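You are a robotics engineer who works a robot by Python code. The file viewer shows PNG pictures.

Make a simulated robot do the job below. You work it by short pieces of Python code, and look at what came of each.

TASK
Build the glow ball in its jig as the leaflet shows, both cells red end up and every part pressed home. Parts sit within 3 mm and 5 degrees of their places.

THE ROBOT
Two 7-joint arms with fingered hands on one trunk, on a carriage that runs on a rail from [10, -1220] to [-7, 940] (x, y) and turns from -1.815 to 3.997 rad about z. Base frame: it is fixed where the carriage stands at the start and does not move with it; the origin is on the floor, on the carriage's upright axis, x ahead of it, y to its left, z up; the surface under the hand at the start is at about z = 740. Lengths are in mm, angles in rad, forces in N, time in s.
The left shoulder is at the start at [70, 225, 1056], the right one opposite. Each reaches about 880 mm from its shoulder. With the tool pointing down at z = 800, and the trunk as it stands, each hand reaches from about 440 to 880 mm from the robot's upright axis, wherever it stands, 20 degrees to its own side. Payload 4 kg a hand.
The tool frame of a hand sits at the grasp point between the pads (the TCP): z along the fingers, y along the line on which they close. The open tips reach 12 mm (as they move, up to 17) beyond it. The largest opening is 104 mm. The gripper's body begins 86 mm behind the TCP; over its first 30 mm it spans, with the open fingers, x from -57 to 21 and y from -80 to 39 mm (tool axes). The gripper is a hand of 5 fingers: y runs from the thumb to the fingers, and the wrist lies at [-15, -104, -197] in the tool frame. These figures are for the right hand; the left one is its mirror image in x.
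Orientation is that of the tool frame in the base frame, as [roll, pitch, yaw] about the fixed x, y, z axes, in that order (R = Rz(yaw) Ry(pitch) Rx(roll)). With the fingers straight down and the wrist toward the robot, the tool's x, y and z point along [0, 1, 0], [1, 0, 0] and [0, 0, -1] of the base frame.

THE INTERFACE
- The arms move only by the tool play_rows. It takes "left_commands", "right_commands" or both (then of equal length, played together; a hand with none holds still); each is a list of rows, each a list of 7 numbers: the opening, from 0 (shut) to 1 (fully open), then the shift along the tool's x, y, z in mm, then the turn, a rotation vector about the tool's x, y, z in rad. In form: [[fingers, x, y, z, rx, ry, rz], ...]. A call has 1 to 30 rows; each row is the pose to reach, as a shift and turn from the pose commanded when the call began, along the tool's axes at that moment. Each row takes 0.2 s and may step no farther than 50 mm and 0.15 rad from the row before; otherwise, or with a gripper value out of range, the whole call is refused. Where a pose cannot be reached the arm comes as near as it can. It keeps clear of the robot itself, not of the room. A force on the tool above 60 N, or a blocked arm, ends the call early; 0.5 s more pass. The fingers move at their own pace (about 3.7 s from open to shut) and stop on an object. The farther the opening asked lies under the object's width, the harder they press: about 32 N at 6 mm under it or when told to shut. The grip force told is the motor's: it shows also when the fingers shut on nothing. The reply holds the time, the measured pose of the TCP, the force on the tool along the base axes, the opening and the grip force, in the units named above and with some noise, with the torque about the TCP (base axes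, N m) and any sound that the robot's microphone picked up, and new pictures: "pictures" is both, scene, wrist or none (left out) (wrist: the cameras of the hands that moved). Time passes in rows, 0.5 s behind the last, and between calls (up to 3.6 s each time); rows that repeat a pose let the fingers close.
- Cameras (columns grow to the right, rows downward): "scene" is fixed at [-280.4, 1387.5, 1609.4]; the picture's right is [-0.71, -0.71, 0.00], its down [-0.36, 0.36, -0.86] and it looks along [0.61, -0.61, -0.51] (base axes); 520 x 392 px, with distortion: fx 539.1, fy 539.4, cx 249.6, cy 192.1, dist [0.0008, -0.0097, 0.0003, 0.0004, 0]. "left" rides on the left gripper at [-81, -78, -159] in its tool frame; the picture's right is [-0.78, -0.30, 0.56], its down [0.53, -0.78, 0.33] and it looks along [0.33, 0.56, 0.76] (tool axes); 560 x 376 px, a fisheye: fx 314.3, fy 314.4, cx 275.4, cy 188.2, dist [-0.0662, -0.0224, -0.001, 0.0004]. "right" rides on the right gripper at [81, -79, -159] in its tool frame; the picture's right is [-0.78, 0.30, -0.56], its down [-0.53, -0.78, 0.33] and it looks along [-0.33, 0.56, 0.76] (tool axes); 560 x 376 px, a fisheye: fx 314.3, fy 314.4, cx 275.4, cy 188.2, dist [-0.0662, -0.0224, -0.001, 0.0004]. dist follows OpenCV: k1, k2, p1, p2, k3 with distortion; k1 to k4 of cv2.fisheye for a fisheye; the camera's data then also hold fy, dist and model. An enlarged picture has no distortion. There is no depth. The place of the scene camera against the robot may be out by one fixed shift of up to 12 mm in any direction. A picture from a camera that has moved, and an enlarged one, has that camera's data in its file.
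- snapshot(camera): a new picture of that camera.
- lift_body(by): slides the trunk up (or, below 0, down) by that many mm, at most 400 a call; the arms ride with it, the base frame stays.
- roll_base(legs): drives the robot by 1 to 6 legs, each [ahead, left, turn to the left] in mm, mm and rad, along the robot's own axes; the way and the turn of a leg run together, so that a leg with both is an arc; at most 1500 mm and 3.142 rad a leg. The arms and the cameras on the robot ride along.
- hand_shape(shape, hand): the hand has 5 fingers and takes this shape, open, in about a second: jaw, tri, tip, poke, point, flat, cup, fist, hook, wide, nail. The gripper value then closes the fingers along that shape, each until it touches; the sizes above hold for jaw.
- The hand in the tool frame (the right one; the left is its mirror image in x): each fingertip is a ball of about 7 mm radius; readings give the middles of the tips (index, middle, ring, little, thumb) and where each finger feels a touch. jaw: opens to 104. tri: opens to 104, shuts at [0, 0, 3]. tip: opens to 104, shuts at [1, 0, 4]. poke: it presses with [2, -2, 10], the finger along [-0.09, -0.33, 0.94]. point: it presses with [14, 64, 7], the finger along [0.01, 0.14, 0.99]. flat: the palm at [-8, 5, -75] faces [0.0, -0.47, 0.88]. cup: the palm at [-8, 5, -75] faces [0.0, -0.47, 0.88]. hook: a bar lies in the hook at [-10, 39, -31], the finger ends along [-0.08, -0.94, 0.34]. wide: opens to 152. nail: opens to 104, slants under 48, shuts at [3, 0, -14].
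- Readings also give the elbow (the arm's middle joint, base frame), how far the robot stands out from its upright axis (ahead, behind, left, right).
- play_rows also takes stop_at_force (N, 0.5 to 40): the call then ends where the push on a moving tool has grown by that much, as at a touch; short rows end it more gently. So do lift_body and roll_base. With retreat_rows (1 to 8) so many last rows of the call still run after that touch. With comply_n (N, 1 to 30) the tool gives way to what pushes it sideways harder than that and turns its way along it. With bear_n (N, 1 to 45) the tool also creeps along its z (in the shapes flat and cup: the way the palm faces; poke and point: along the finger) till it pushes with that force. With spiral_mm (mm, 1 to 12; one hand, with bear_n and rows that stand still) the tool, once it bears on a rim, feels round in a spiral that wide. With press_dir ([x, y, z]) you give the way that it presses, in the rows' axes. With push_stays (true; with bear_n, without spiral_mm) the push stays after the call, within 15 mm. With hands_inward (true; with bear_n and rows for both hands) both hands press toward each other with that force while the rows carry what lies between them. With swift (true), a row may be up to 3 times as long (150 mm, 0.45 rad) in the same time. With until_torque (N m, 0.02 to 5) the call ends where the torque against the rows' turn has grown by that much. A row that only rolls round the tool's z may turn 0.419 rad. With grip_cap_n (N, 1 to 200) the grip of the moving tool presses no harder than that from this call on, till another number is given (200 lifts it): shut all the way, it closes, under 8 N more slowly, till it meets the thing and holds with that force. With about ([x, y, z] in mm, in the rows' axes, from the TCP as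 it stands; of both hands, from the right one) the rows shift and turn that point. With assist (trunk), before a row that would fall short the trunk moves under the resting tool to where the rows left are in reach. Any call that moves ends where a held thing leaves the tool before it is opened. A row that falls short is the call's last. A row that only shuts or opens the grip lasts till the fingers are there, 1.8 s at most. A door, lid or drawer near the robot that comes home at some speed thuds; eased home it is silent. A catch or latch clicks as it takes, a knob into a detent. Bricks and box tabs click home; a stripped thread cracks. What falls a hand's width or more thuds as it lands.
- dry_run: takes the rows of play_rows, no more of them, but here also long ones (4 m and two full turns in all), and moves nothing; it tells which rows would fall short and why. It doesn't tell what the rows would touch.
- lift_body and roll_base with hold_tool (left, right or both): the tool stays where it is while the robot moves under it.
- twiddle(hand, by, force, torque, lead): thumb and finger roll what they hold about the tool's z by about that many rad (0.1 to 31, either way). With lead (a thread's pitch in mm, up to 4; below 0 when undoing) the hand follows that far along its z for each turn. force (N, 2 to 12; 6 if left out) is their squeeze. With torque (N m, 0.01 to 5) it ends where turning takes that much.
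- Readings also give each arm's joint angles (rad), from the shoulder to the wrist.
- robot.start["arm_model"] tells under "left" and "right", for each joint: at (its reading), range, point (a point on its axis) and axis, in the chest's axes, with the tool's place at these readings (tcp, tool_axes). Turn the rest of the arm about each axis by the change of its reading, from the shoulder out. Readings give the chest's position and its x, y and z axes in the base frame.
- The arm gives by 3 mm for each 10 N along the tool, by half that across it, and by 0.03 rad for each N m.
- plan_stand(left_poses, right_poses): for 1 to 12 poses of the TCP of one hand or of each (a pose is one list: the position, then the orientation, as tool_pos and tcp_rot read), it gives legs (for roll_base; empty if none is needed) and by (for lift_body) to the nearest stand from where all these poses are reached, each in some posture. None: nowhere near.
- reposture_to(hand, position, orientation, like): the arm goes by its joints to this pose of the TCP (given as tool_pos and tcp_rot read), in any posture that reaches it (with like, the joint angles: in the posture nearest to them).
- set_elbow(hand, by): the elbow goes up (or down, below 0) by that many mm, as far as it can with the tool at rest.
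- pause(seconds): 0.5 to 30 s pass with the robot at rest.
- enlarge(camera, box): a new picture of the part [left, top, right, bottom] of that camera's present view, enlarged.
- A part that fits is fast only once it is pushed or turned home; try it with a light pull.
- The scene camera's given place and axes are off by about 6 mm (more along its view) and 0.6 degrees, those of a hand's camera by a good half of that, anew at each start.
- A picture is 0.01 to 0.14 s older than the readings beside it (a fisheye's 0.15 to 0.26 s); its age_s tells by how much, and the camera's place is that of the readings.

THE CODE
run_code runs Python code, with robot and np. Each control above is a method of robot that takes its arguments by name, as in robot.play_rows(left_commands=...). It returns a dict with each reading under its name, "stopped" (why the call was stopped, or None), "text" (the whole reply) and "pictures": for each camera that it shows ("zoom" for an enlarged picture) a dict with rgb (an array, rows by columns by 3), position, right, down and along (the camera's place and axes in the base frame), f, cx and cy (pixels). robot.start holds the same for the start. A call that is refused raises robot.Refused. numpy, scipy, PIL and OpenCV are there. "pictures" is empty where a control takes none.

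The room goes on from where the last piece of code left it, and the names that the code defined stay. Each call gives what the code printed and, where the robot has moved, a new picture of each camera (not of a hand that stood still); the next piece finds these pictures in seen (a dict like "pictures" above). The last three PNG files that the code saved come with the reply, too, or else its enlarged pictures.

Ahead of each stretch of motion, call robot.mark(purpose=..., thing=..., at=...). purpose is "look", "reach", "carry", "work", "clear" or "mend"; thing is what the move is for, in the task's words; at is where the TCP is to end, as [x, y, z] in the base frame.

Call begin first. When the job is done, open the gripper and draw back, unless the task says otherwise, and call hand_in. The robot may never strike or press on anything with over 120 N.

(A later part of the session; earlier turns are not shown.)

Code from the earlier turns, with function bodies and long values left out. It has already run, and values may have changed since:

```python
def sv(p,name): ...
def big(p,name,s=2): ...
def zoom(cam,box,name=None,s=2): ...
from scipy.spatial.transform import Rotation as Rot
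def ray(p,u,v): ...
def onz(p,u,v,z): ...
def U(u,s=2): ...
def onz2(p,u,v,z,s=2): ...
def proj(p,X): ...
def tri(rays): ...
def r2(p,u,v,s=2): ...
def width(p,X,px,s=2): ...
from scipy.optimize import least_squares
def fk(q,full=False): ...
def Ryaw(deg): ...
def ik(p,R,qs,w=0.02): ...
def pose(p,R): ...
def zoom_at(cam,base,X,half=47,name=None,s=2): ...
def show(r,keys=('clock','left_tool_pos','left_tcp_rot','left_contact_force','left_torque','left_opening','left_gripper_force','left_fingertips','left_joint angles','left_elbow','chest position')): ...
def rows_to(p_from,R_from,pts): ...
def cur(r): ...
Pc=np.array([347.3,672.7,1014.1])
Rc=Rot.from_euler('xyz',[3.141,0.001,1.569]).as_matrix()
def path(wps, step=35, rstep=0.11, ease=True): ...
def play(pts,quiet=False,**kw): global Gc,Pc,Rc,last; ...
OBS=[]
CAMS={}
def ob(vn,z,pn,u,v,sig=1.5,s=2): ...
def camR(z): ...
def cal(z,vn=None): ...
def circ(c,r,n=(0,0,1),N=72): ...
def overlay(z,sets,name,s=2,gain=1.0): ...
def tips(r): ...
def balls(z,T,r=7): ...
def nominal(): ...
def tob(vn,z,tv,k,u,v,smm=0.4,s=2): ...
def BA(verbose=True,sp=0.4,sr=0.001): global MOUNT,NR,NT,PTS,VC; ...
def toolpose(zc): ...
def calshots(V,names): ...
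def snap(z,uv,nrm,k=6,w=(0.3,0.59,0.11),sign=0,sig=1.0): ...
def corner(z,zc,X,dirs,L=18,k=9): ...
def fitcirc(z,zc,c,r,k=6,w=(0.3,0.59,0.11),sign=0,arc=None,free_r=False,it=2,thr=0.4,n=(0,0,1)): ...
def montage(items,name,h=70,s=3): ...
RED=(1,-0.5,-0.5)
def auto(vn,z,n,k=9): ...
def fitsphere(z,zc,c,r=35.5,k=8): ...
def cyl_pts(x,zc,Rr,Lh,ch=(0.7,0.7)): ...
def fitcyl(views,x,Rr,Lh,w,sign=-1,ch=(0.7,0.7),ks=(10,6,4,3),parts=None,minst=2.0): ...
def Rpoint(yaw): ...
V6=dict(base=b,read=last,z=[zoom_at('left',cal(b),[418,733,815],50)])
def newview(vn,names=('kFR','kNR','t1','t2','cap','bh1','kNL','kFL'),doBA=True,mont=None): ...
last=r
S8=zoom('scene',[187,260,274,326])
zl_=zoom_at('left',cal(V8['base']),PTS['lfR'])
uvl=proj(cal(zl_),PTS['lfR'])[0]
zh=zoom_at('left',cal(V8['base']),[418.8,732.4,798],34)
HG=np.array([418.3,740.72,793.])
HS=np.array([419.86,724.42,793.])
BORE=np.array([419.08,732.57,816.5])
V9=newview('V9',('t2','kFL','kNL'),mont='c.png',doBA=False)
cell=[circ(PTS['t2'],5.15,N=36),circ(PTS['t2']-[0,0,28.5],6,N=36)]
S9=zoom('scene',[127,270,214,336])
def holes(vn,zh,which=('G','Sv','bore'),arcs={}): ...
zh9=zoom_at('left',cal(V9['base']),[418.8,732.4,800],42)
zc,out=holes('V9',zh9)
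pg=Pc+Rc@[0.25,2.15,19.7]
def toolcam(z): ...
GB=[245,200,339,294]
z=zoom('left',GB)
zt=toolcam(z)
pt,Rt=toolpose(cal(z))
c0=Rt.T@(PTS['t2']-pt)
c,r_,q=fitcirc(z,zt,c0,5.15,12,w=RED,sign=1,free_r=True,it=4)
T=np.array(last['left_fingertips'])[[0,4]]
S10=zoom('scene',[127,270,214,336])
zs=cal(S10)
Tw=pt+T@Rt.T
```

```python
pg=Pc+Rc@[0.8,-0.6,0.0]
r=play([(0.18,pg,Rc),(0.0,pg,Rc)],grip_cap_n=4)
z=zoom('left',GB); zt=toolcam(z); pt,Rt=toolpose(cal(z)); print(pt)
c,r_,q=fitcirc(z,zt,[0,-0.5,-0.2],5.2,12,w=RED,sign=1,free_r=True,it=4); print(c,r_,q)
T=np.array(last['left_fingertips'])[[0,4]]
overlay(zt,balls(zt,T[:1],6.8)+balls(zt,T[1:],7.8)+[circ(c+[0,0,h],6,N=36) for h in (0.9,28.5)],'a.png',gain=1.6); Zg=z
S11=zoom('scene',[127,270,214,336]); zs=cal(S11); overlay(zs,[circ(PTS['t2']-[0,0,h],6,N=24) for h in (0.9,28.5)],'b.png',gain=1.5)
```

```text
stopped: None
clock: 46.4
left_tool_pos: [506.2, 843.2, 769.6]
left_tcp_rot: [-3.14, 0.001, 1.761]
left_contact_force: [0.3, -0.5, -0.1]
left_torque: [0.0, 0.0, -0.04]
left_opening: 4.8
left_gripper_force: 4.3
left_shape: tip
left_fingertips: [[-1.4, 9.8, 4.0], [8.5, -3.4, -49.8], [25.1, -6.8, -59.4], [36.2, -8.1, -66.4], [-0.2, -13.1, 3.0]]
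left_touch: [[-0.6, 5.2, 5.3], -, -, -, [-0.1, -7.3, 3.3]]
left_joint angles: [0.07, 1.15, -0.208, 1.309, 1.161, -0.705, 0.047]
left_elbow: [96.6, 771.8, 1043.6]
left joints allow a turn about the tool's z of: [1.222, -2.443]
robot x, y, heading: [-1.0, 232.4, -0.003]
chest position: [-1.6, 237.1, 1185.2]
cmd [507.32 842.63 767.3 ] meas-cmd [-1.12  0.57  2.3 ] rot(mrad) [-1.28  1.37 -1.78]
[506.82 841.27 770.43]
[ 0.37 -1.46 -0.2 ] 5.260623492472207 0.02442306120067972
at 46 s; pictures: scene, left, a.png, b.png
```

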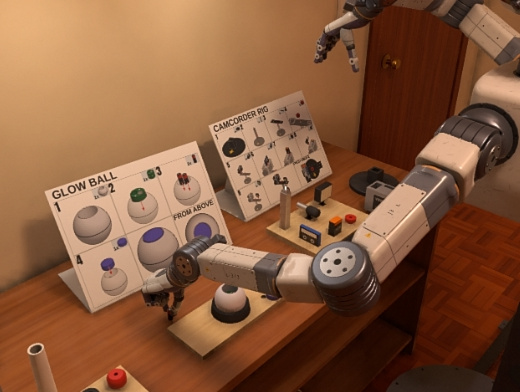

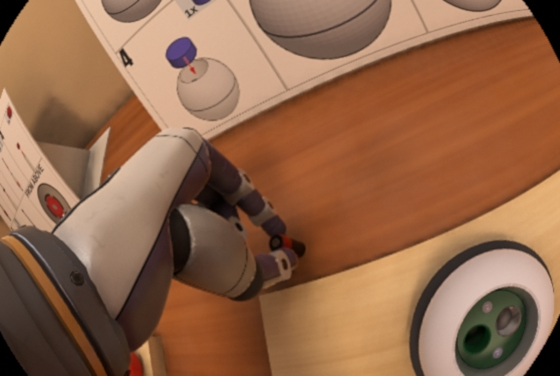

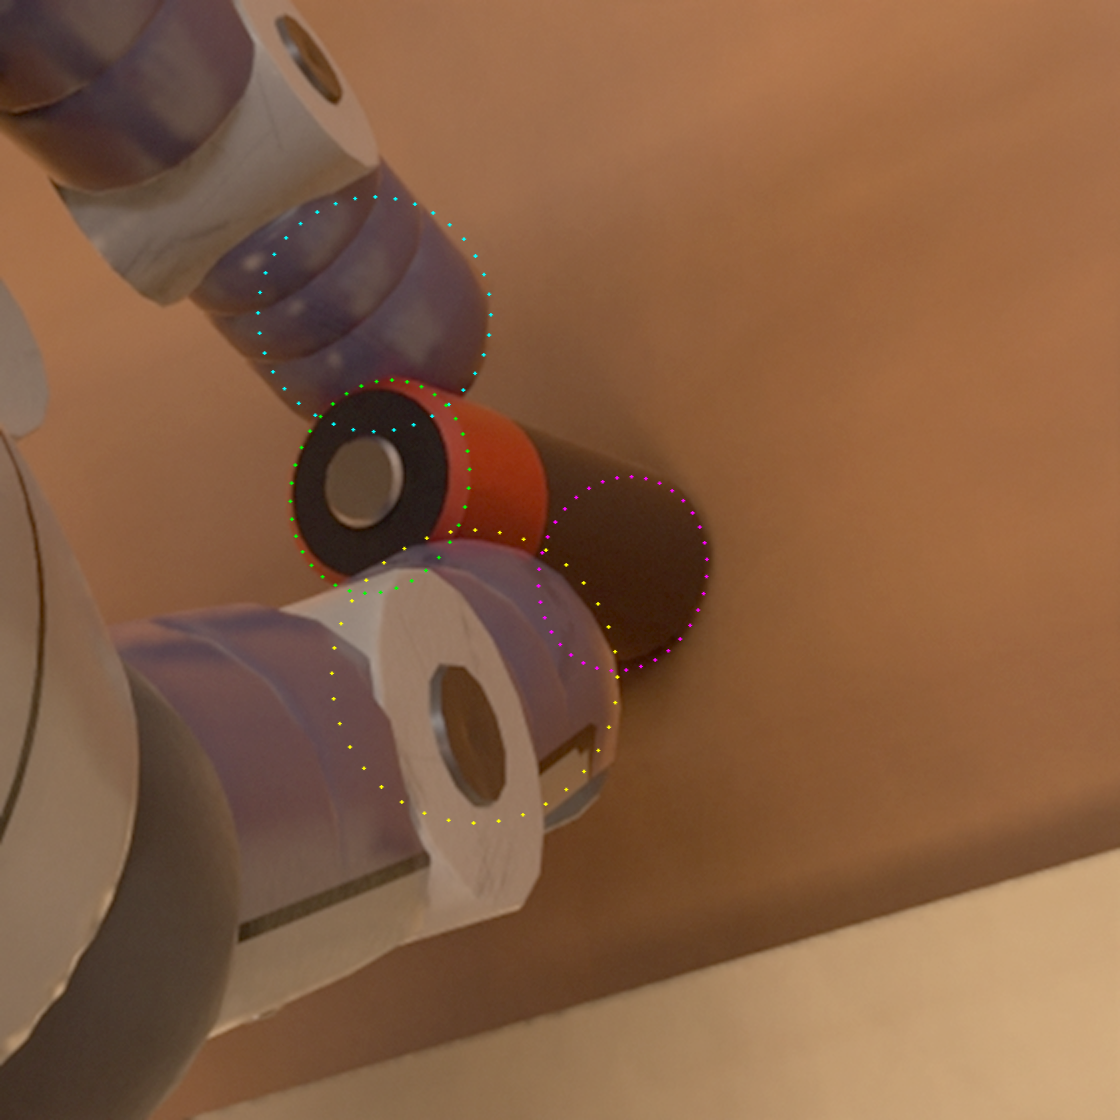

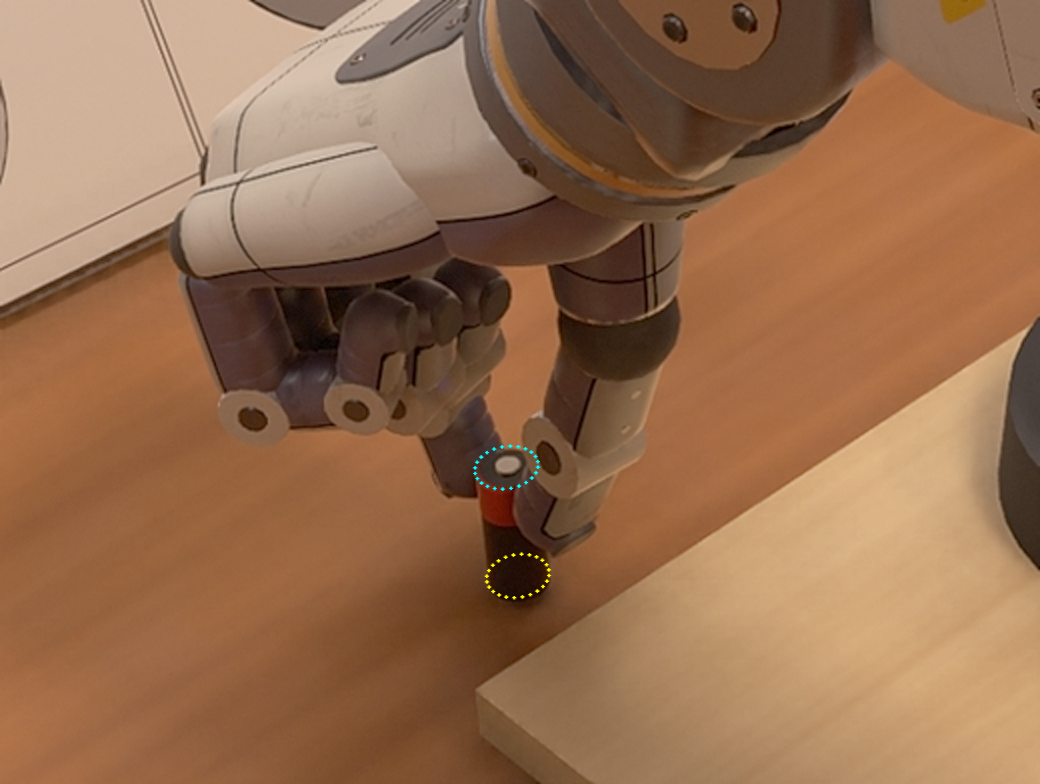

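```python
robot.mark(purpose='carry',thing='first cell into the core',at=[419.8,740.8,827])
p0=Pc.copy()
r=play(path([(0,p0+[0,0,16],Rc),(0,[490,822,835],Rc),(0,[445,768,858],Rc),(0,[420.8,740.5,850],Rc)],step=18))
V12=newview('V12',('kFR','kNR','t1','cap','bh1','kNL'),mont='c.png')
z=zoom('left',GB); V12['z']=[z]; zc=cal(z,'V12'); S12=zoom('scene',[187,245,274,311]); zs=cal(S12)
pt,Rt=toolpose(zc); top=pt+Rt@[0.3,-1.5,-0.2]
cs=[circ(top-[0,0,h],6,N=24) for h in (0.9,28.5)]+[circ(PTS['bore'],18.5),circ(PTS['G'],7.04,N=36)]
overlay(zc,cs,'a.png',gain=1.5); overlay(zs,cs,'b.png',gain=1.3)
```

```text
stopped: None
clock: 49.4
left_tool_pos: [420.6, 741.2, 850.5]
left_tcp_rot: [-3.14, 0.001, 1.763]
left_contact_force: [0.2, -0.3, -0.5]
left_torque: [0.0, -0.01, -0.04]
left_opening: 4.4
left_gripper_force: 4.5
left_shape: tip
left_fingertips: [[-1.4, 9.8, 4.0], [8.5, -3.6, -55.6], [24.9, -6.2, -61.7], [36.7, -6.6, -68.2], [-0.2, -13.1, 3.0]]
left_touch: [[-1.1, 5.6, 4.7], -, -, -, [0.9, -7.5, 2.6]]
left_joint angles: [-0.7, 1.15, 0.524, 1.99, 0.909, -0.918, 0.482]
left_elbow: [-2.5, 778.0, 1074.4]
left joints allow a turn about the tool's z of: [2.967, -2.443]
robot x, y, heading: [-1.0, 232.4, -0.003]
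chest position: [-2.4, 237.6, 1186.3]
cmd [420.8 740.5 850. ] meas-cmd [-0.2  0.7  0.5] rot(mrad) [-1.29  1.37  0.22]
V12 cam corr [1.4  0.77 0.39] tool [420.74 740.68 852.14] res [('kFR', 0.3), ('kNR', 0.4), ('cap', 0.1), ('bh1', 0.2), ('kNL', 0.1)]
at 49 s; pictures: scene, left, c.png, a.png, b.png
```

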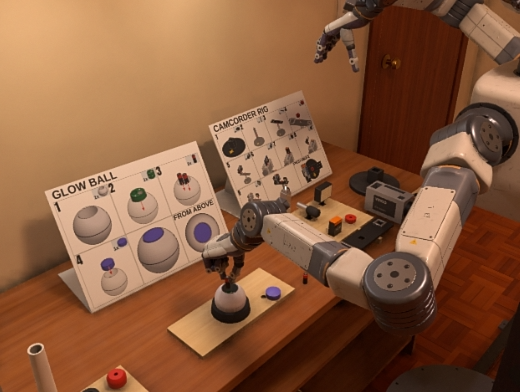

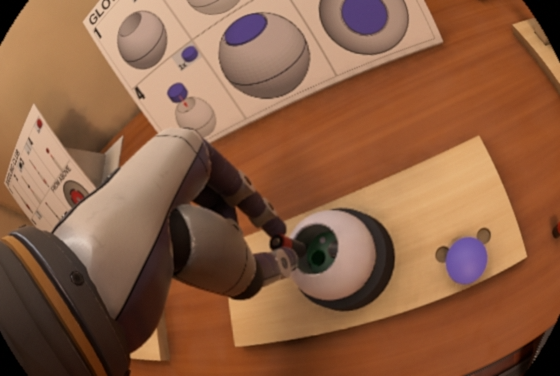

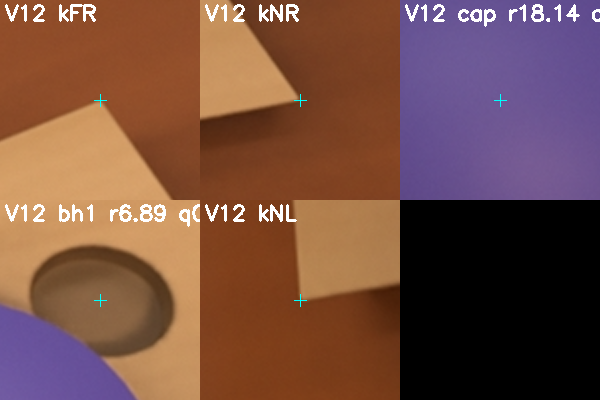

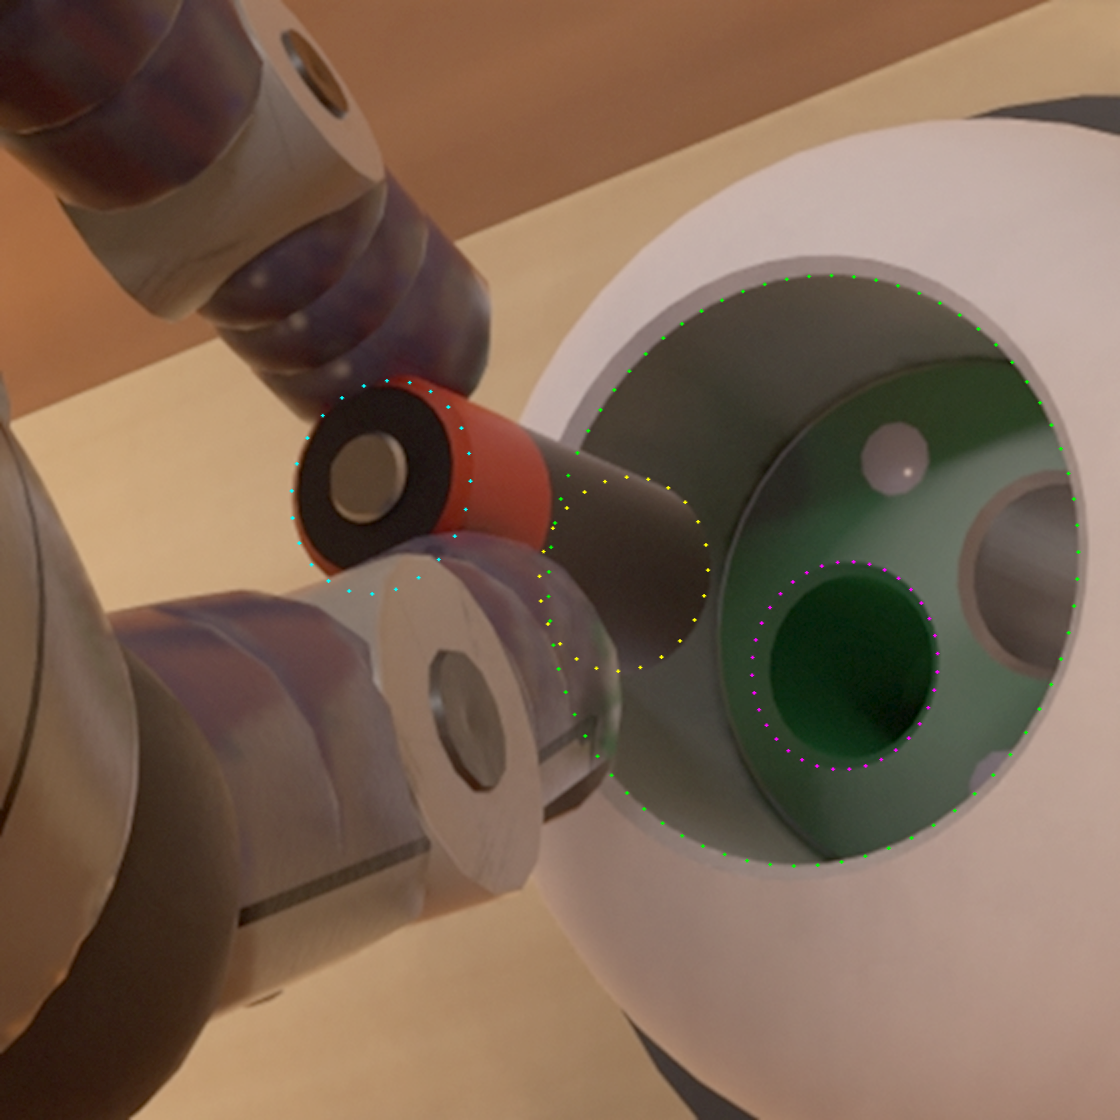

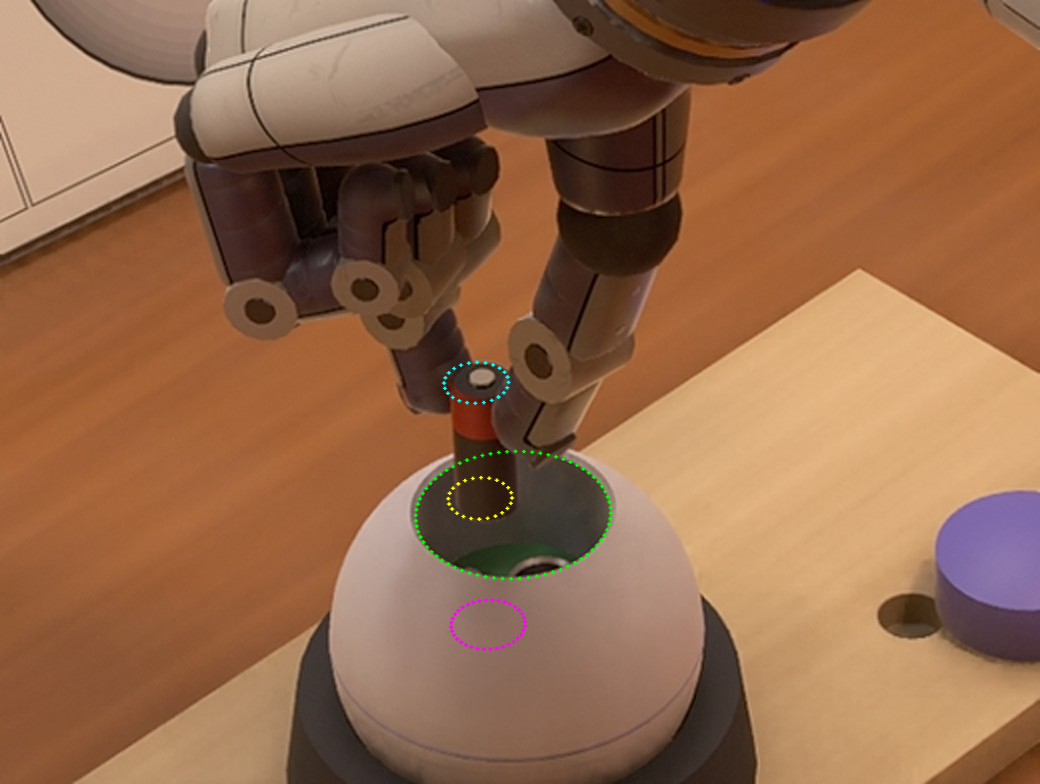

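```python
holes('V12',V12['z'][0],('G','Sv','bore'),{'Sv':[(-20,150)],'bore':[(130,30)]})
def zavg(cam,box,n=4):
    zs=[zoom(cam,box) for _ in range(n)]; z=dict(zs[-1]); z['rgb']=np.mean([q['rgb'] for q in zs],0).round().astype(np.uint8); return z
S12=zavg('scene',[187,245,274,311])
holes('S',S12,('bore',),{'bore':[(30,-40)]})
BA(False,sp=0.6); print({k:PTS[k] for k in ('G','Sv','bore','t2')},MOUNT)
def cellpose(zc,zs,top0,bot=True):
    rs=[]
    for z_,k in ((zc,10),(zs,4)):
        c,r_,q=fitcirc(z_,z_,top0,5.2,k,w=RED,sign=1,it=4,thr=0.8); d=c-z_['position']; rs.append((z_['position'],d/np.linalg.norm(d)))
    top,res=tri(rs); print('top',top,res)
    # bottom: silhouettes with the top fixed
    x=np.r_[top,0,0]; Lh=29.2; ch=(0.9,0.7)
    for k in (8,5,3):
        data=[]
        for z_,parts in ((zc,(0,2)),(zs,(0,1,2) if bot else ())):
            cen=proj(z_,x[:3]-np.array([x[3],x[4],1])*Lh/2)[0]
            for i,P in enumerate(cyl_pts(x,z_,6.0,Lh,ch)):
                if i not in parts: continue
                uv=proj(z_,P); t=np.gradient(uv,axis=0); t/=np.linalg.norm(t,axis=1)[:,None]; nn=np.stack([-t[:,1],t[:,0]],1); nn*=np.sign(((uv-cen)*nn).sum(1))[:,None]
                sc=z_['f']/np.linalg.norm(z_['position']-x[:3]); e,s=snap(z_,uv,nn,max(2.5,k*sc/8),(0,.6,.4),1); ok=s>0.8; data.append((z_,i,e[ok],nn[ok],ok,sc))
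        f=lambda a: np.concatenate([((proj(z_,cyl_pts(np.r_[top,a],z_,6.0,Lh,ch)[i])[ok]-e)*nn).sum(1)/sc for z_,i,e,nn,ok,sc in data])
        s=least_squares(f,x[3:],loss='cauchy',f_scale=0.1,x_scale=.03); x[3:]=s.x
    bt=top-Lh*np.array([x[3],x[4],1]); print('tilt',np.degrees(x[3:]),'bottom',bt,np.median(np.abs(s.fun)),[int(d[4].sum()) for d in data])
    return x,bt
def crop(z,X,h):
    u,v=proj(z,X)[0].round().astype(int); z=dict(z); u0,v0=max(u-h,0),max(v-h,0); z['rgb']=z['rgb'][v0:v0+2*h,u0:u0+2*h].copy(); z['cx']-=u0; z['cy']-=v0; return z
zc=cal(V12['z'][0],'V12'); zs=cal(S12); pt,Rt=toolpose(zc); print(pt)
x,bt=cellpose(zc,zs,pt+Rt@[-0.3,-2,-0.8]); print('in tool',Rt.T@(x[:3]-pt),Rt.T@(bt-pt))
for z_,nm,h,s in ((zc,'a.png',140,4),(zs,'b.png',60,9)): overlay(crop(z_,(x[:3]+bt)/2,h),cyl_pts(x,z_,6.0,29.2,(0.9,0.7))+[circ(x[:3],5.2,N=36),circ(PTS['bore'],18.5)],nm,s=s,gain=1.7)
```

```text
V12 G [418.24 740.55 793.52] 7.0 0.022
V12 Sv [419.74 724.2  793.53] 7.04 0.016
V12 bore [419.1  732.48 815.17] 18.5 0.013
S bore [419.3  732.4  815.17] 18.5 0.089
{'G': array([418.21, 740.63, 793.38]), 'Sv': array([419.72, 724.31, 793.38]), 'bore': array([419.01, 732.49, 815.21]), 't2': array([505.68, 841.14, 769.55])} [ 0.38  2.65 -2.71 -0.06  8.74  1.11]
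[420.75 740.75 852.14]
top [418.72 740.11 852.4 ] [0.6114474877179163, 0.6114474877176678]
tilt [2.02 0.66] bottom [417.7  739.78 823.2 ] 0.275017983665512 [22, 13, 14, 24, 30]
in tool [-0.24 -2.11 -0.25] [-0.35 -3.15 28.95]
at 49 s; pictures: a.png, b.png
```

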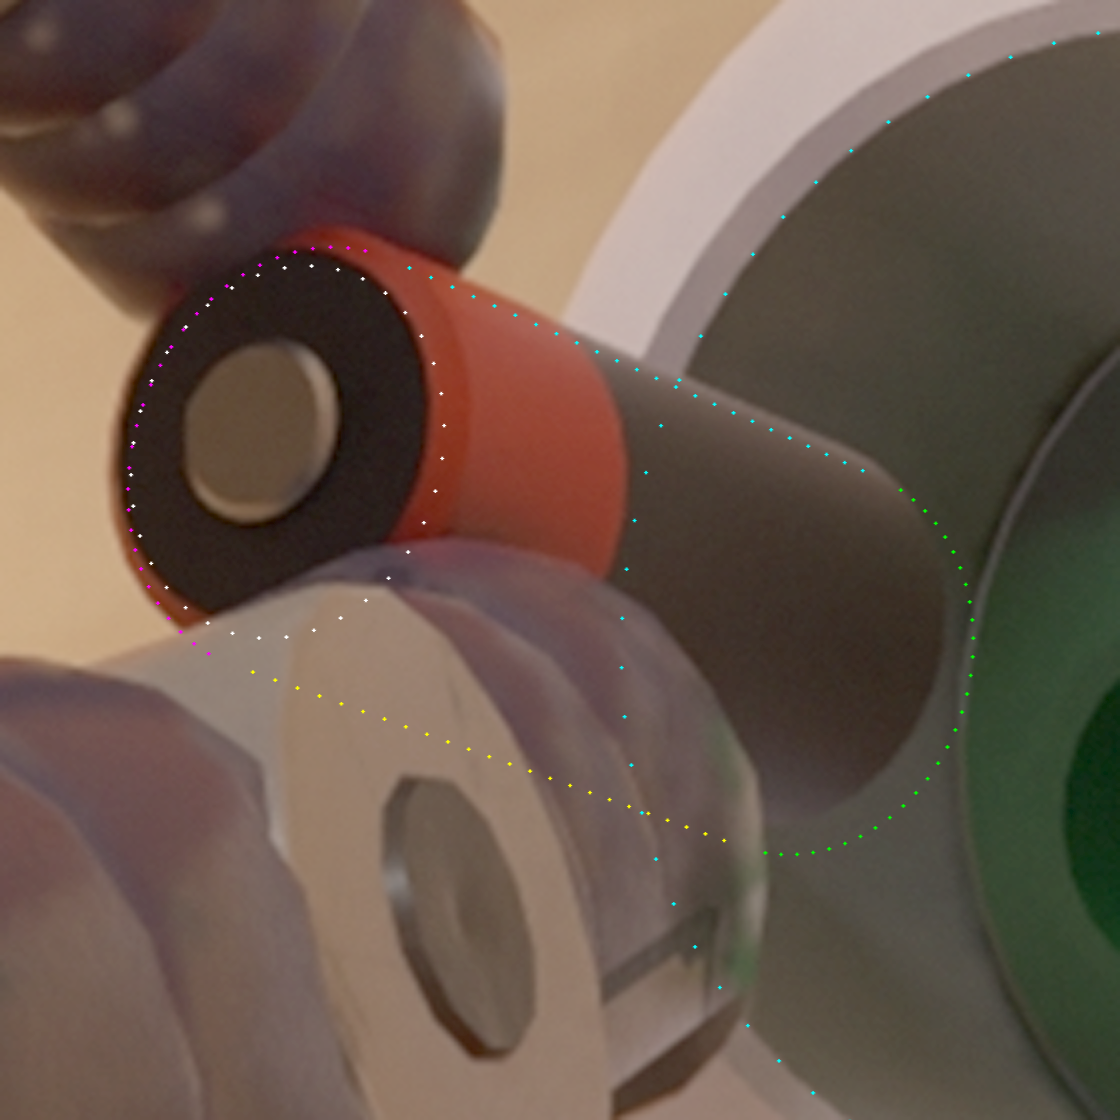

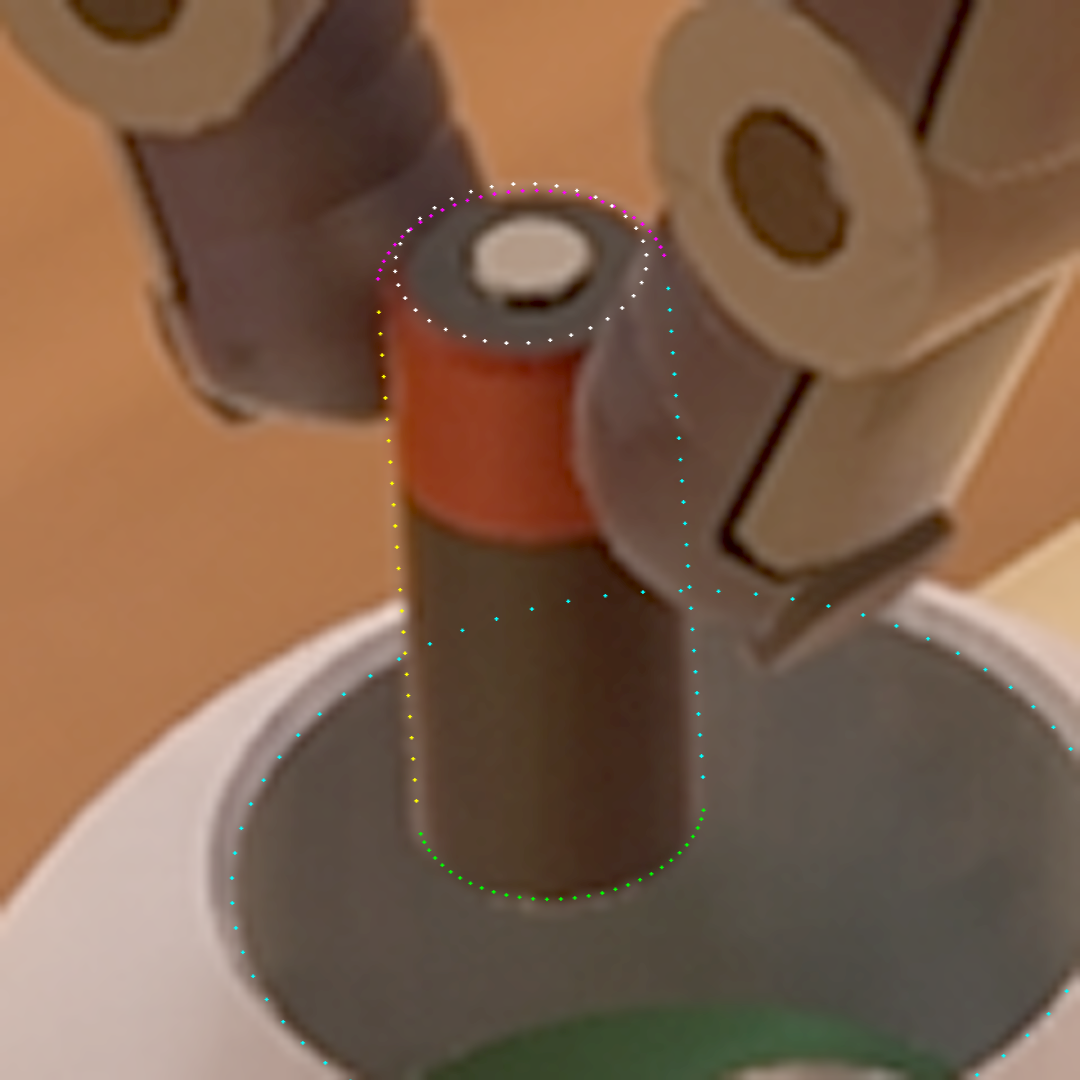

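```python
r=robot.pause(seconds=0.5); last=r; print(r['left_tool_pos'],r['left_tcp_rot'])
def drop_view(vn):
    OBS[:]=[o for o in OBS if o[0]!=vn]; CAMS.pop(vn,None); VC.pop(vn,None)
drop_view('V1')
V13=newview('V13',('kFR','kNR','t1','cap','bh1','kNL'),doBA=False)
z=zavg('left',GB,3); V13['z']=[z]
holes('V13',z,('G','Sv','bore'),{'Sv':[(-20,150)],'bore':[(130,30)]})
BA(True,sp=0.6)
S13=zavg('scene',[187,245,274,311])
zc=cal(z,'V13'); zs=cal(S13); pt,Rt=toolpose(zc); print(pt)
x,bt=cellpose(zc,zs,pt+Rt@[0.1,-1.6,-0.3]); print('in tool',Rt.T@(x[:3]-pt),Rt.T@(bt-pt))
for z_,nm,h,s in ((zc,'a.png',140,4),(zs,'b.png',60,9)): overlay(crop(z_,(x[:3]+bt)/2,h),cyl_pts(x,z_,6.0,29.2,(0.9,0.7))+[circ(x[:3],5.2,N=36),circ(PTS['bore'],18.5)],nm,s=s,gain=1.7)
```

```text
[420.8, 741.2, 850.5] [-3.14, 0.001, 1.761]
V13 G [417.59 740.28 793.38] 7.02 0.014
V13 Sv [419.1  723.92 793.38] 7.04 0.014
V13 bore [418.43 732.13 815.21] 18.5 0.013
mount [ 0.38  2.66 -2.55 -0.18  8.7   0.75] sd [0.34 0.36 0.51 1.46 1.2  1.83]
S [  2.95 -15.58  -2.19  -3.81 -11.45  -9.36]
V0 [-0.03  1.02 -0.85 -1.52 -0.08 -1.18]
V12 [ 1.46  0.87  0.6   0.85 -1.09  0.87]
V13 [ 0.56  0.35 -0.38  0.27 -0.81  0.63]
V2 [-0.22 -0.13  0.41 -0.35 -0.03  0.53]
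V3 [-0.58 -0.63  0.07 -0.42  0.36 -0.51]
V4 [-0.27  0.57 -0.69  0.12 -0.01  0.2 ]
V5 [-0.28 -0.    0.74 -0.07  0.02 -1.  ]
V6 [ 0.29 -0.13 -1.45 -0.82  0.15  0.42]
V7 [-0.05 -0.7   0.06  0.34  0.39 -1.16]
V8 [ 0.15 -0.05  0.14 -0.16  0.1  -0.41]
V9 [-0.61 -0.17  0.16  0.07  0.24  0.5 ]
G [418.18 740.59 793.39] [0.29 0.33 0.5 ]
Sv [419.7  724.28 793.39] [0.29 0.33 0.5 ]
ball [418.72 732.37 786.4 ] [0.31 0.33 0.49]
ball2 [418.91 732.42 786.38] [0.32 0.35 0.53]
bh1 [394.61 607.61 752.26] [0.41 0.42 0.47]
bore [418.99 732.46 815.19] [0.29 0.33 0.46]
c1 [364.78 528.16 770.32] [0.58 0.55 0.67]
c2 [505.02 841.44 770.94] [0.54 0.48 0.62]
cap [380.07 629.53 767.07] [0.38 0.4  0.49]
hG [460.04 643.78 782.15] [0.37 0.39 0.52]
hS [476.23 645.59 782.38] [0.38 0.39 0.52]
kFL [477.42 872.19 752.27] [0.46 0.46 0.48]
kFR [479.42 573.48 752.25] [0.47 0.45 0.47]
kNL [358.07 871.48 752.27] [0.43 0.5  0.47]
kNR [360.04 572.59 752.28] [0.47 0.48 0.48]
ledL [466.75 656.58 782.41] [0.37 0.38 0.52]
ledR [469.54 632.85 782.5 ] [0.39 0.4  0.52]
lfR [613.39 551.05 751.52] [0.71 0.62 0.62]
rim [418.43 732.5  816.31] [0.36 0.38 0.53]
t1 [364.8  528.14 769.51] [0.54 0.54 0.49]
t2 [505.59 841.1  769.5 ] [0.43 0.42 0.48]
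rms 0.41213905346383384 [('S', 'V3', array([-2.2, -1.9]))]
[420.05 740.12 851.19]
top [418.61 739.59 851.51] [0.015992315000268587, 0.01599231500031117]
tilt [0.4  0.45] bottom [418.41 739.36 822.31] 0.18020770648821632 [16, 21, 15, 24, 30]
in tool [-0.24 -1.51 -0.32] [-0.37 -1.68 28.88]
at 50 s; pictures: scene, a.png, b.png
```

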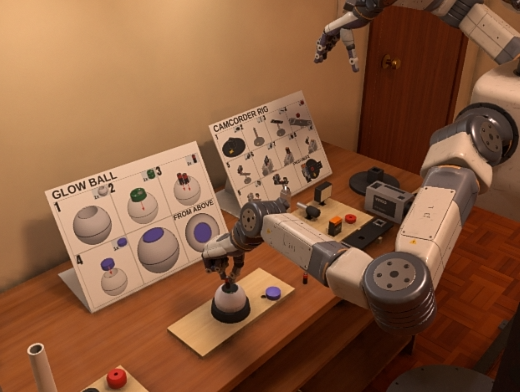

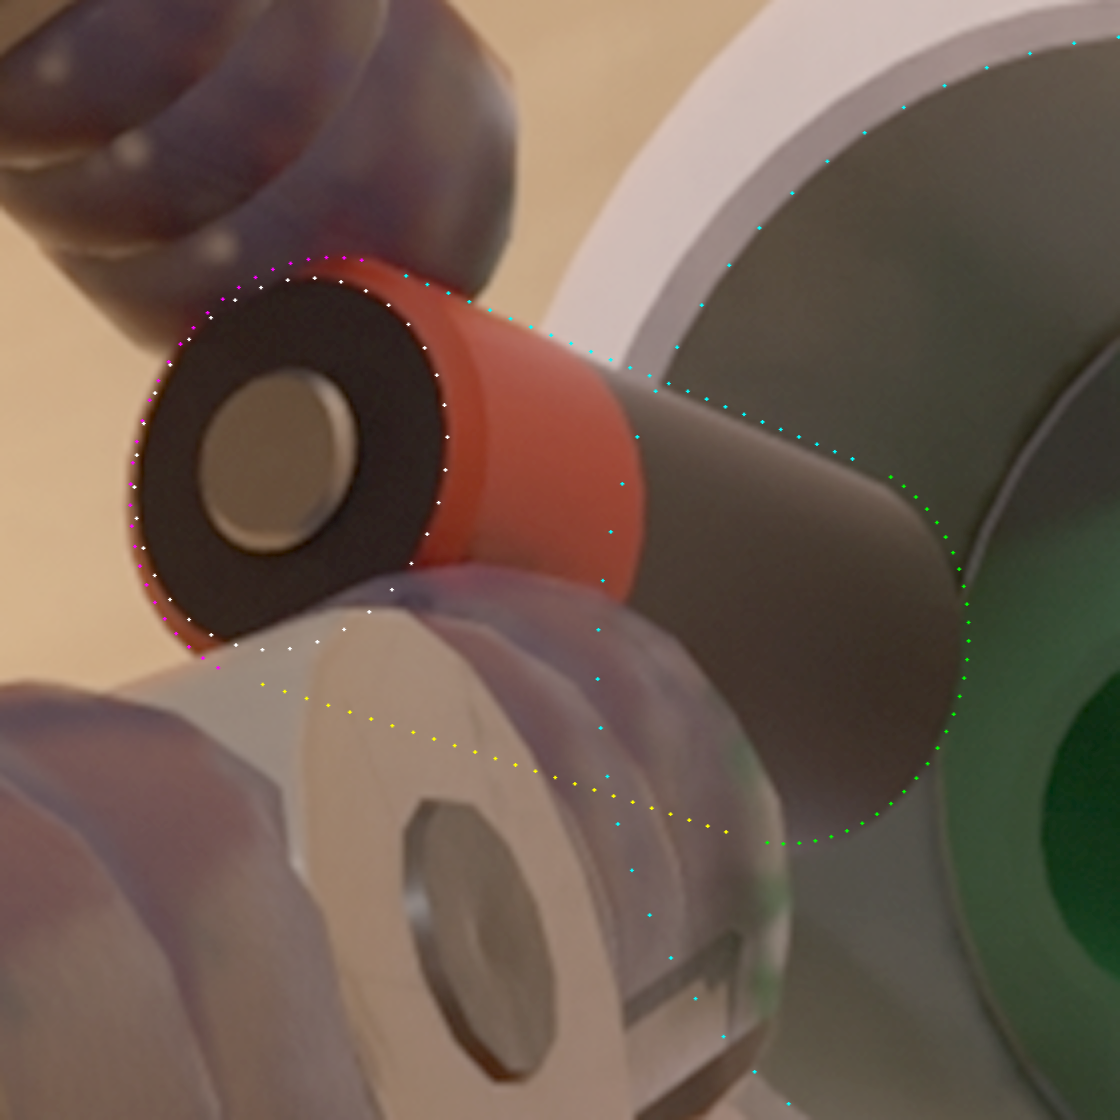

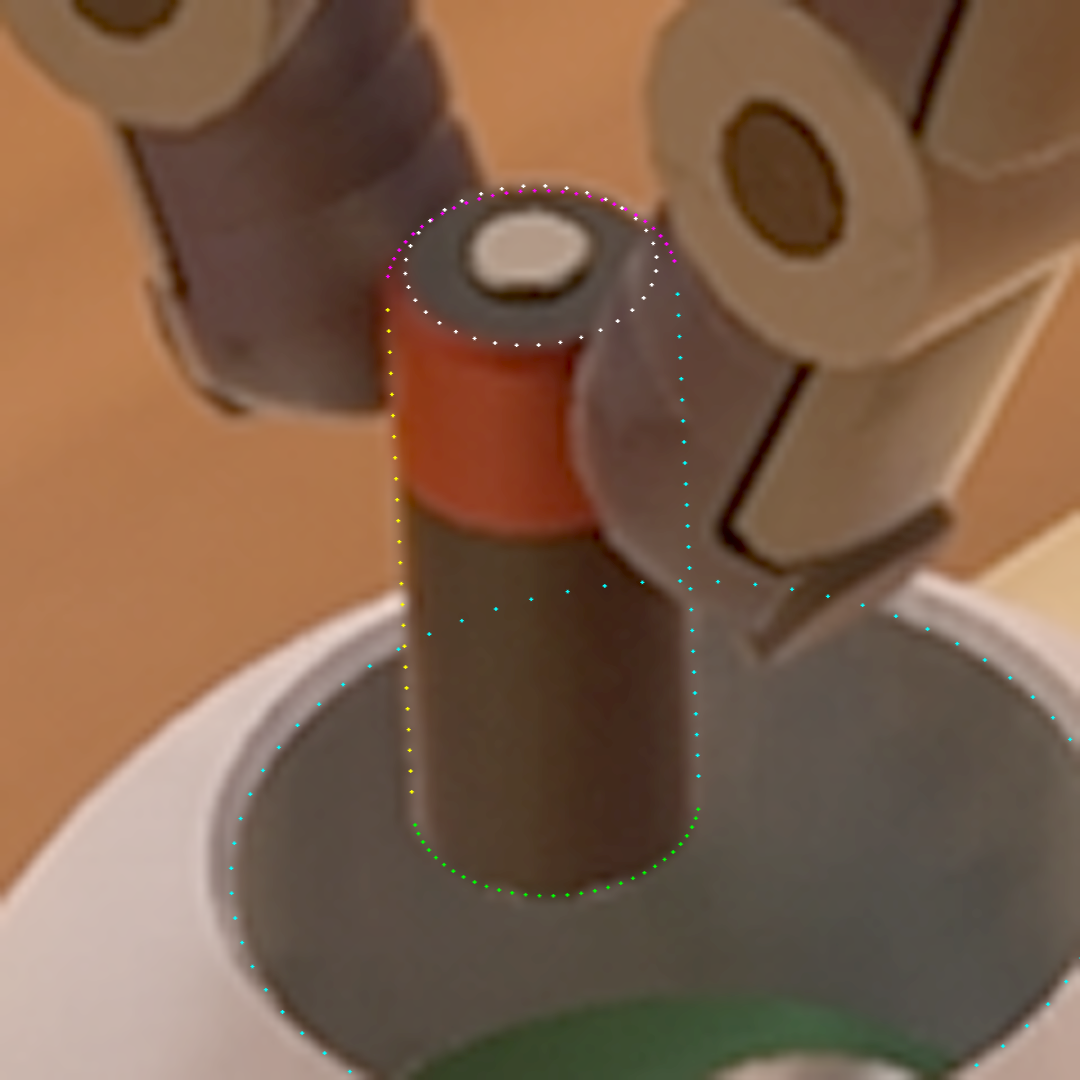

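```python
CELL_T=(Rt.T@(x[:3]-pt),Rt.T@(bt+[-0.2,0,0]-pt))
pg=Pc+[-0.1,1.15,-24.5]
r=play([(0,pg+[0,0,h],Rc) for h in (21,16.5,12,8,4.5,2,0,0)],stop_at_force=3)
V14=newview('V14',('kFR','kNR','cap','bh1','kNL'),doBA=False,mont='c.png')
z=zavg('left',GB,3); V14['z']=[z]
holes('V14',z,('bore',),{'bore':[(190,0)]})
BA(False,sp=0.6)
S14=zavg('scene',[187,245,274,311])
zc=cal(z,'V14'); zs=cal(S14); pt,Rt=toolpose(zc); print(pt,PTS['G'],'pred',pt+Rt@CELL_T[0],pt+Rt@CELL_T[1])
x,bt=cellpose(zc,zs,pt+Rt@CELL_T[0],bot=False); print('in tool',Rt.T@(x[:3]-pt),Rt.T@(bt-pt))
for z_,nm,h,s in ((zc,'a.png',185,3),(zs,'b.png',90,6)): overlay(crop(z_,(x[:3]+bt)/2,h),cyl_pts(x,z_,6.0,29.2,(0.9,0.7))+[circ(x[:3],5.2,N=36),circ(PTS['bore'],18.5),circ(PTS['G'],7.03,N=36)],nm,s=s,gain=1.7)
```

```text
stopped: None
clock: 51.7
left_tool_pos: [419.9, 741.4, 827.6]
left_tcp_rot: [-3.14, 0.001, 1.761]
left_contact_force: [0.3, -0.7, -0.6]
left_torque: [0.01, -0.03, 0.04]
left_opening: 4.4
left_gripper_force: 4.2
left_shape: tip
left_fingertips: [[-1.4, 9.8, 4.0], [8.5, -3.6, -55.6], [24.9, -6.2, -61.7], [36.7, -6.6, -68.2], [-0.2, -13.1, 3.0]]
left_touch: [[-1.0, 4.7, 4.8], -, -, -, [-0.3, -7.3, 2.8]]
left_joint angles: [-0.668, 1.145, 0.435, 1.95, 0.871, -0.859, 0.492]
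left_elbow: [1.9, 772.8, 1071.8]
left joints allow a turn about the tool's z of: [3.316, -2.443]
robot x, y, heading: [-1.0, 232.4, -0.003]
chest position: [-2.3, 237.7, 1186.3]
cmd [420.7  741.65 825.5 ] meas-cmd [-0.8  -0.25  2.1 ] rot(mrad) [-1.28  1.37 -1.78]
V14 bore [420.12 733.05 815.19] 18.5 0.01
[419.94 741.33 827.36] [418.28 740.64 793.48] pred [418.51 740.81 827.69] [418.1  740.56 798.49]
top [418.36 740.9  827.19] [0.29316789070060995, 0.2931678907008948]
tilt [ 1.5  -0.81] bottom [417.6  741.31 797.99] 0.053964441977674166 [22, 6]
in tool [-0.12 -1.63  0.17] [ 0.49 -2.22 29.37]
at 52 s; pictures: scene, left, c.png, a.png, b.png
```

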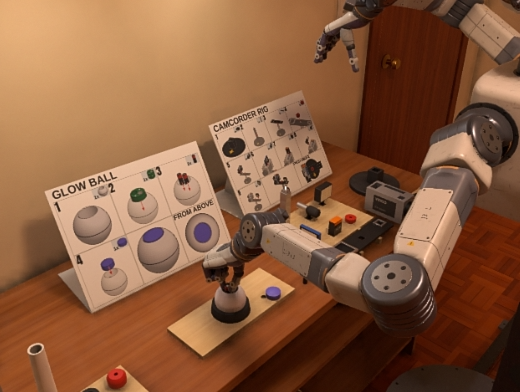

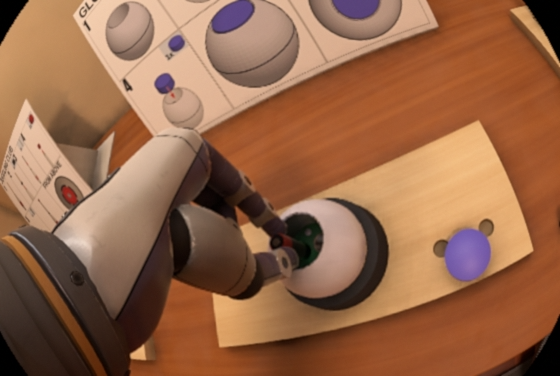

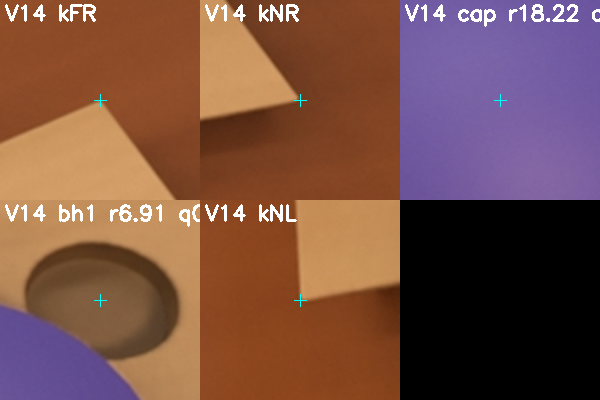

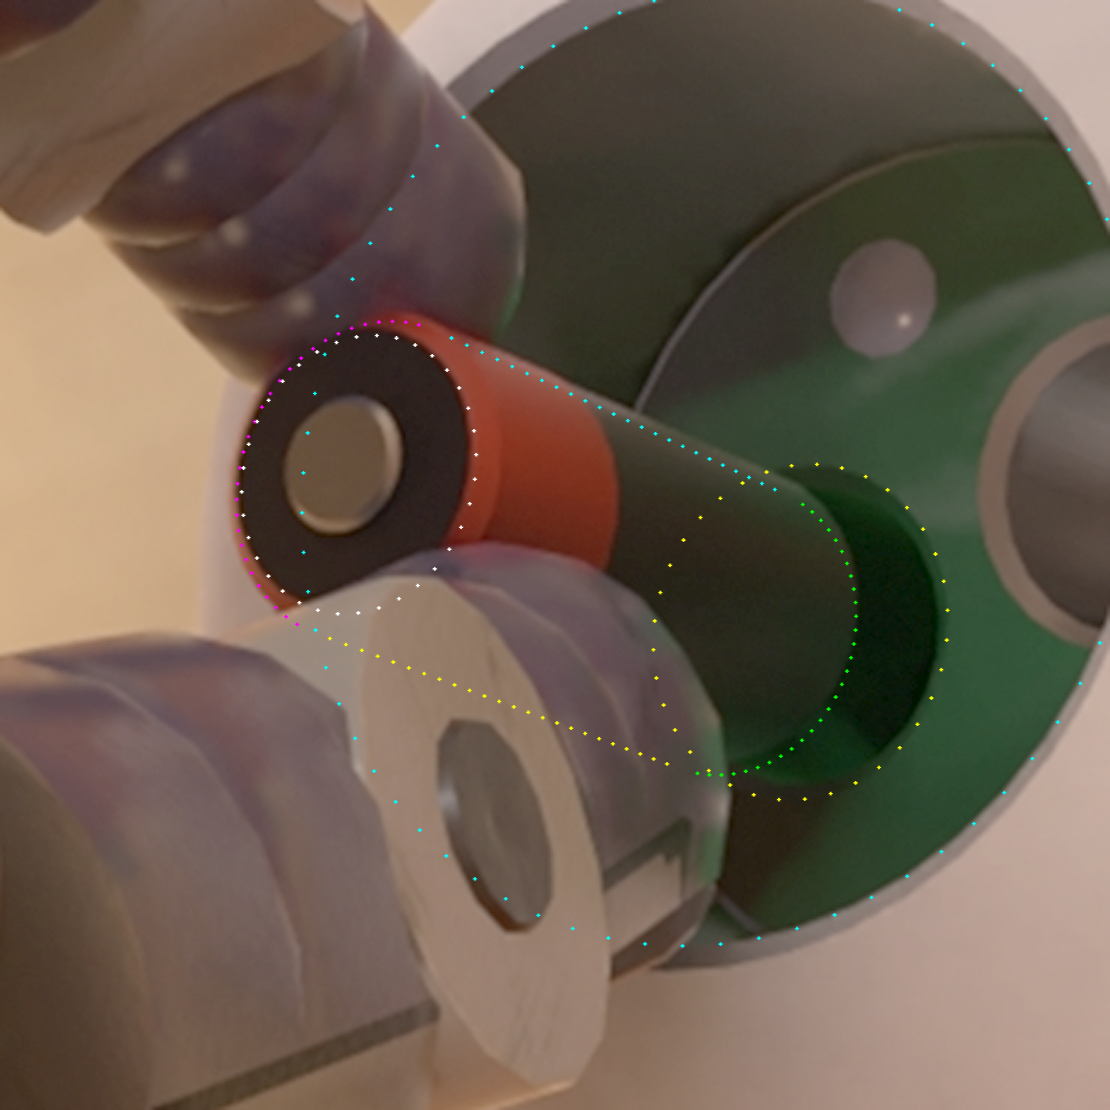

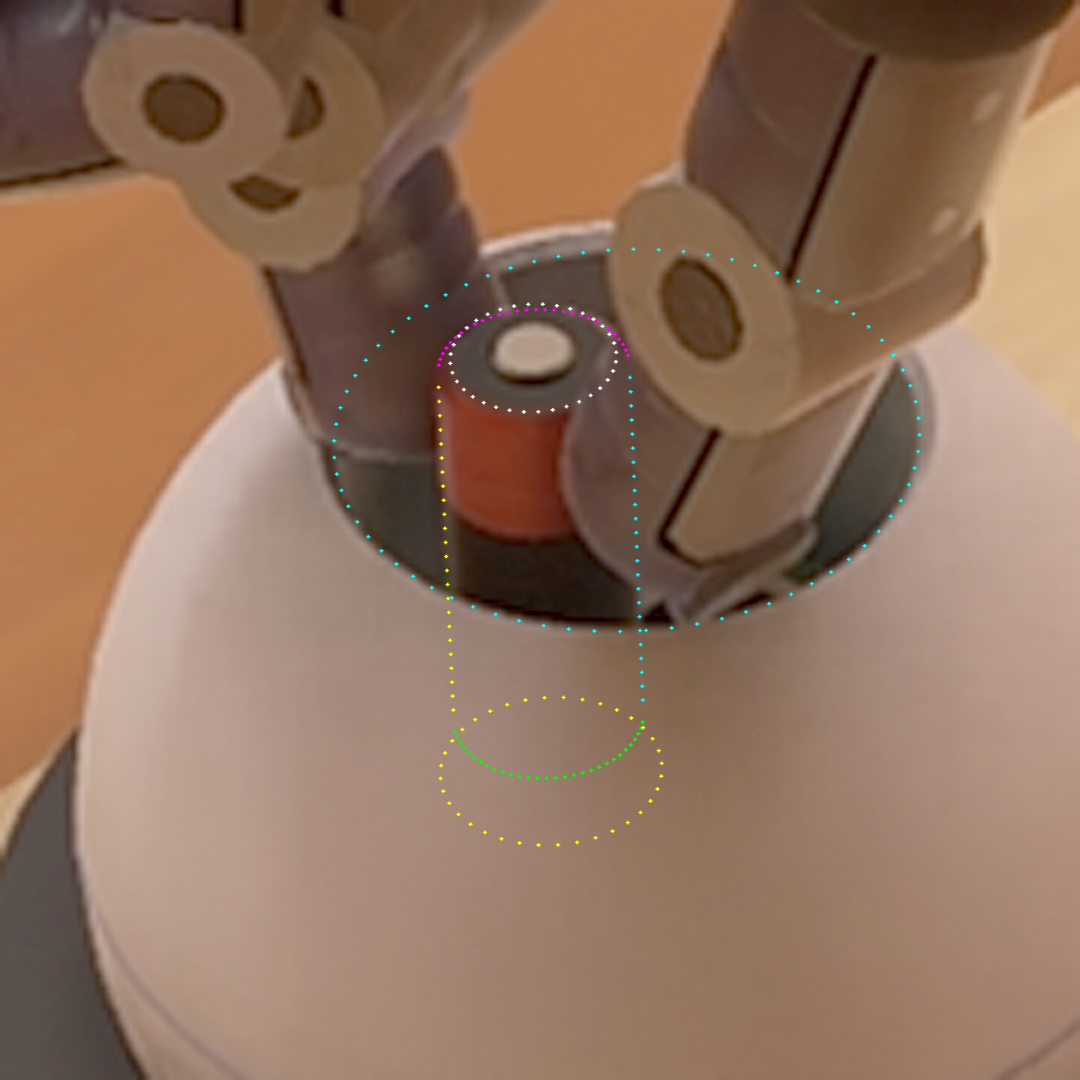

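```python
robot.mark(purpose='clear',thing='first cell',at=[420,741.4,827])
r=play([(0.15,Pc.copy(),Rc)])
z=zoom('left',GB); overlay(cal(z),[],'a.png',gain=1.6)
zs=cal(zoom('scene',[187,245,274,311])); overlay(zs,[],'b.png',gain=1.4)
```

```text
stopped: None
clock: 53.2
left_tool_pos: [420.5, 742.8, 827.3]
left_tcp_rot: [-3.14, 0.001, 1.761]
left_contact_force: [0.1, -0.1, 0.8]
left_mean force: [-0.04, -0.27, 0.48]
left_torque: [-0.03, -0.01, 0.02]
left_opening: 20.8
left_gripper_force: 4.0
left_shape: tip
left_fingertips: [[-0.1, 15.2, 2.8], [8.3, -3.5, -48.9], [25.1, -7.1, -56.7], [36.2, -8.6, -63.0], [0.1, -17.4, 2.1]]
left_joint angles: [-0.668, 1.145, 0.436, 1.951, 0.871, -0.86, 0.492]
left_elbow: [1.9, 772.8, 1071.8]
left joints allow a turn about the tool's z of: [3.316, -2.443]
robot x, y, heading: [-1.0, 232.3, -0.003]
chest position: [-2.4, 237.4, 1186.3]
cmd [420.7  741.65 825.5 ] meas-cmd [-0.2   1.15  1.8 ] rot(mrad) [-1.28  1.37 -1.78]
at 53 s; pictures: scene, left, a.png, b.png
```

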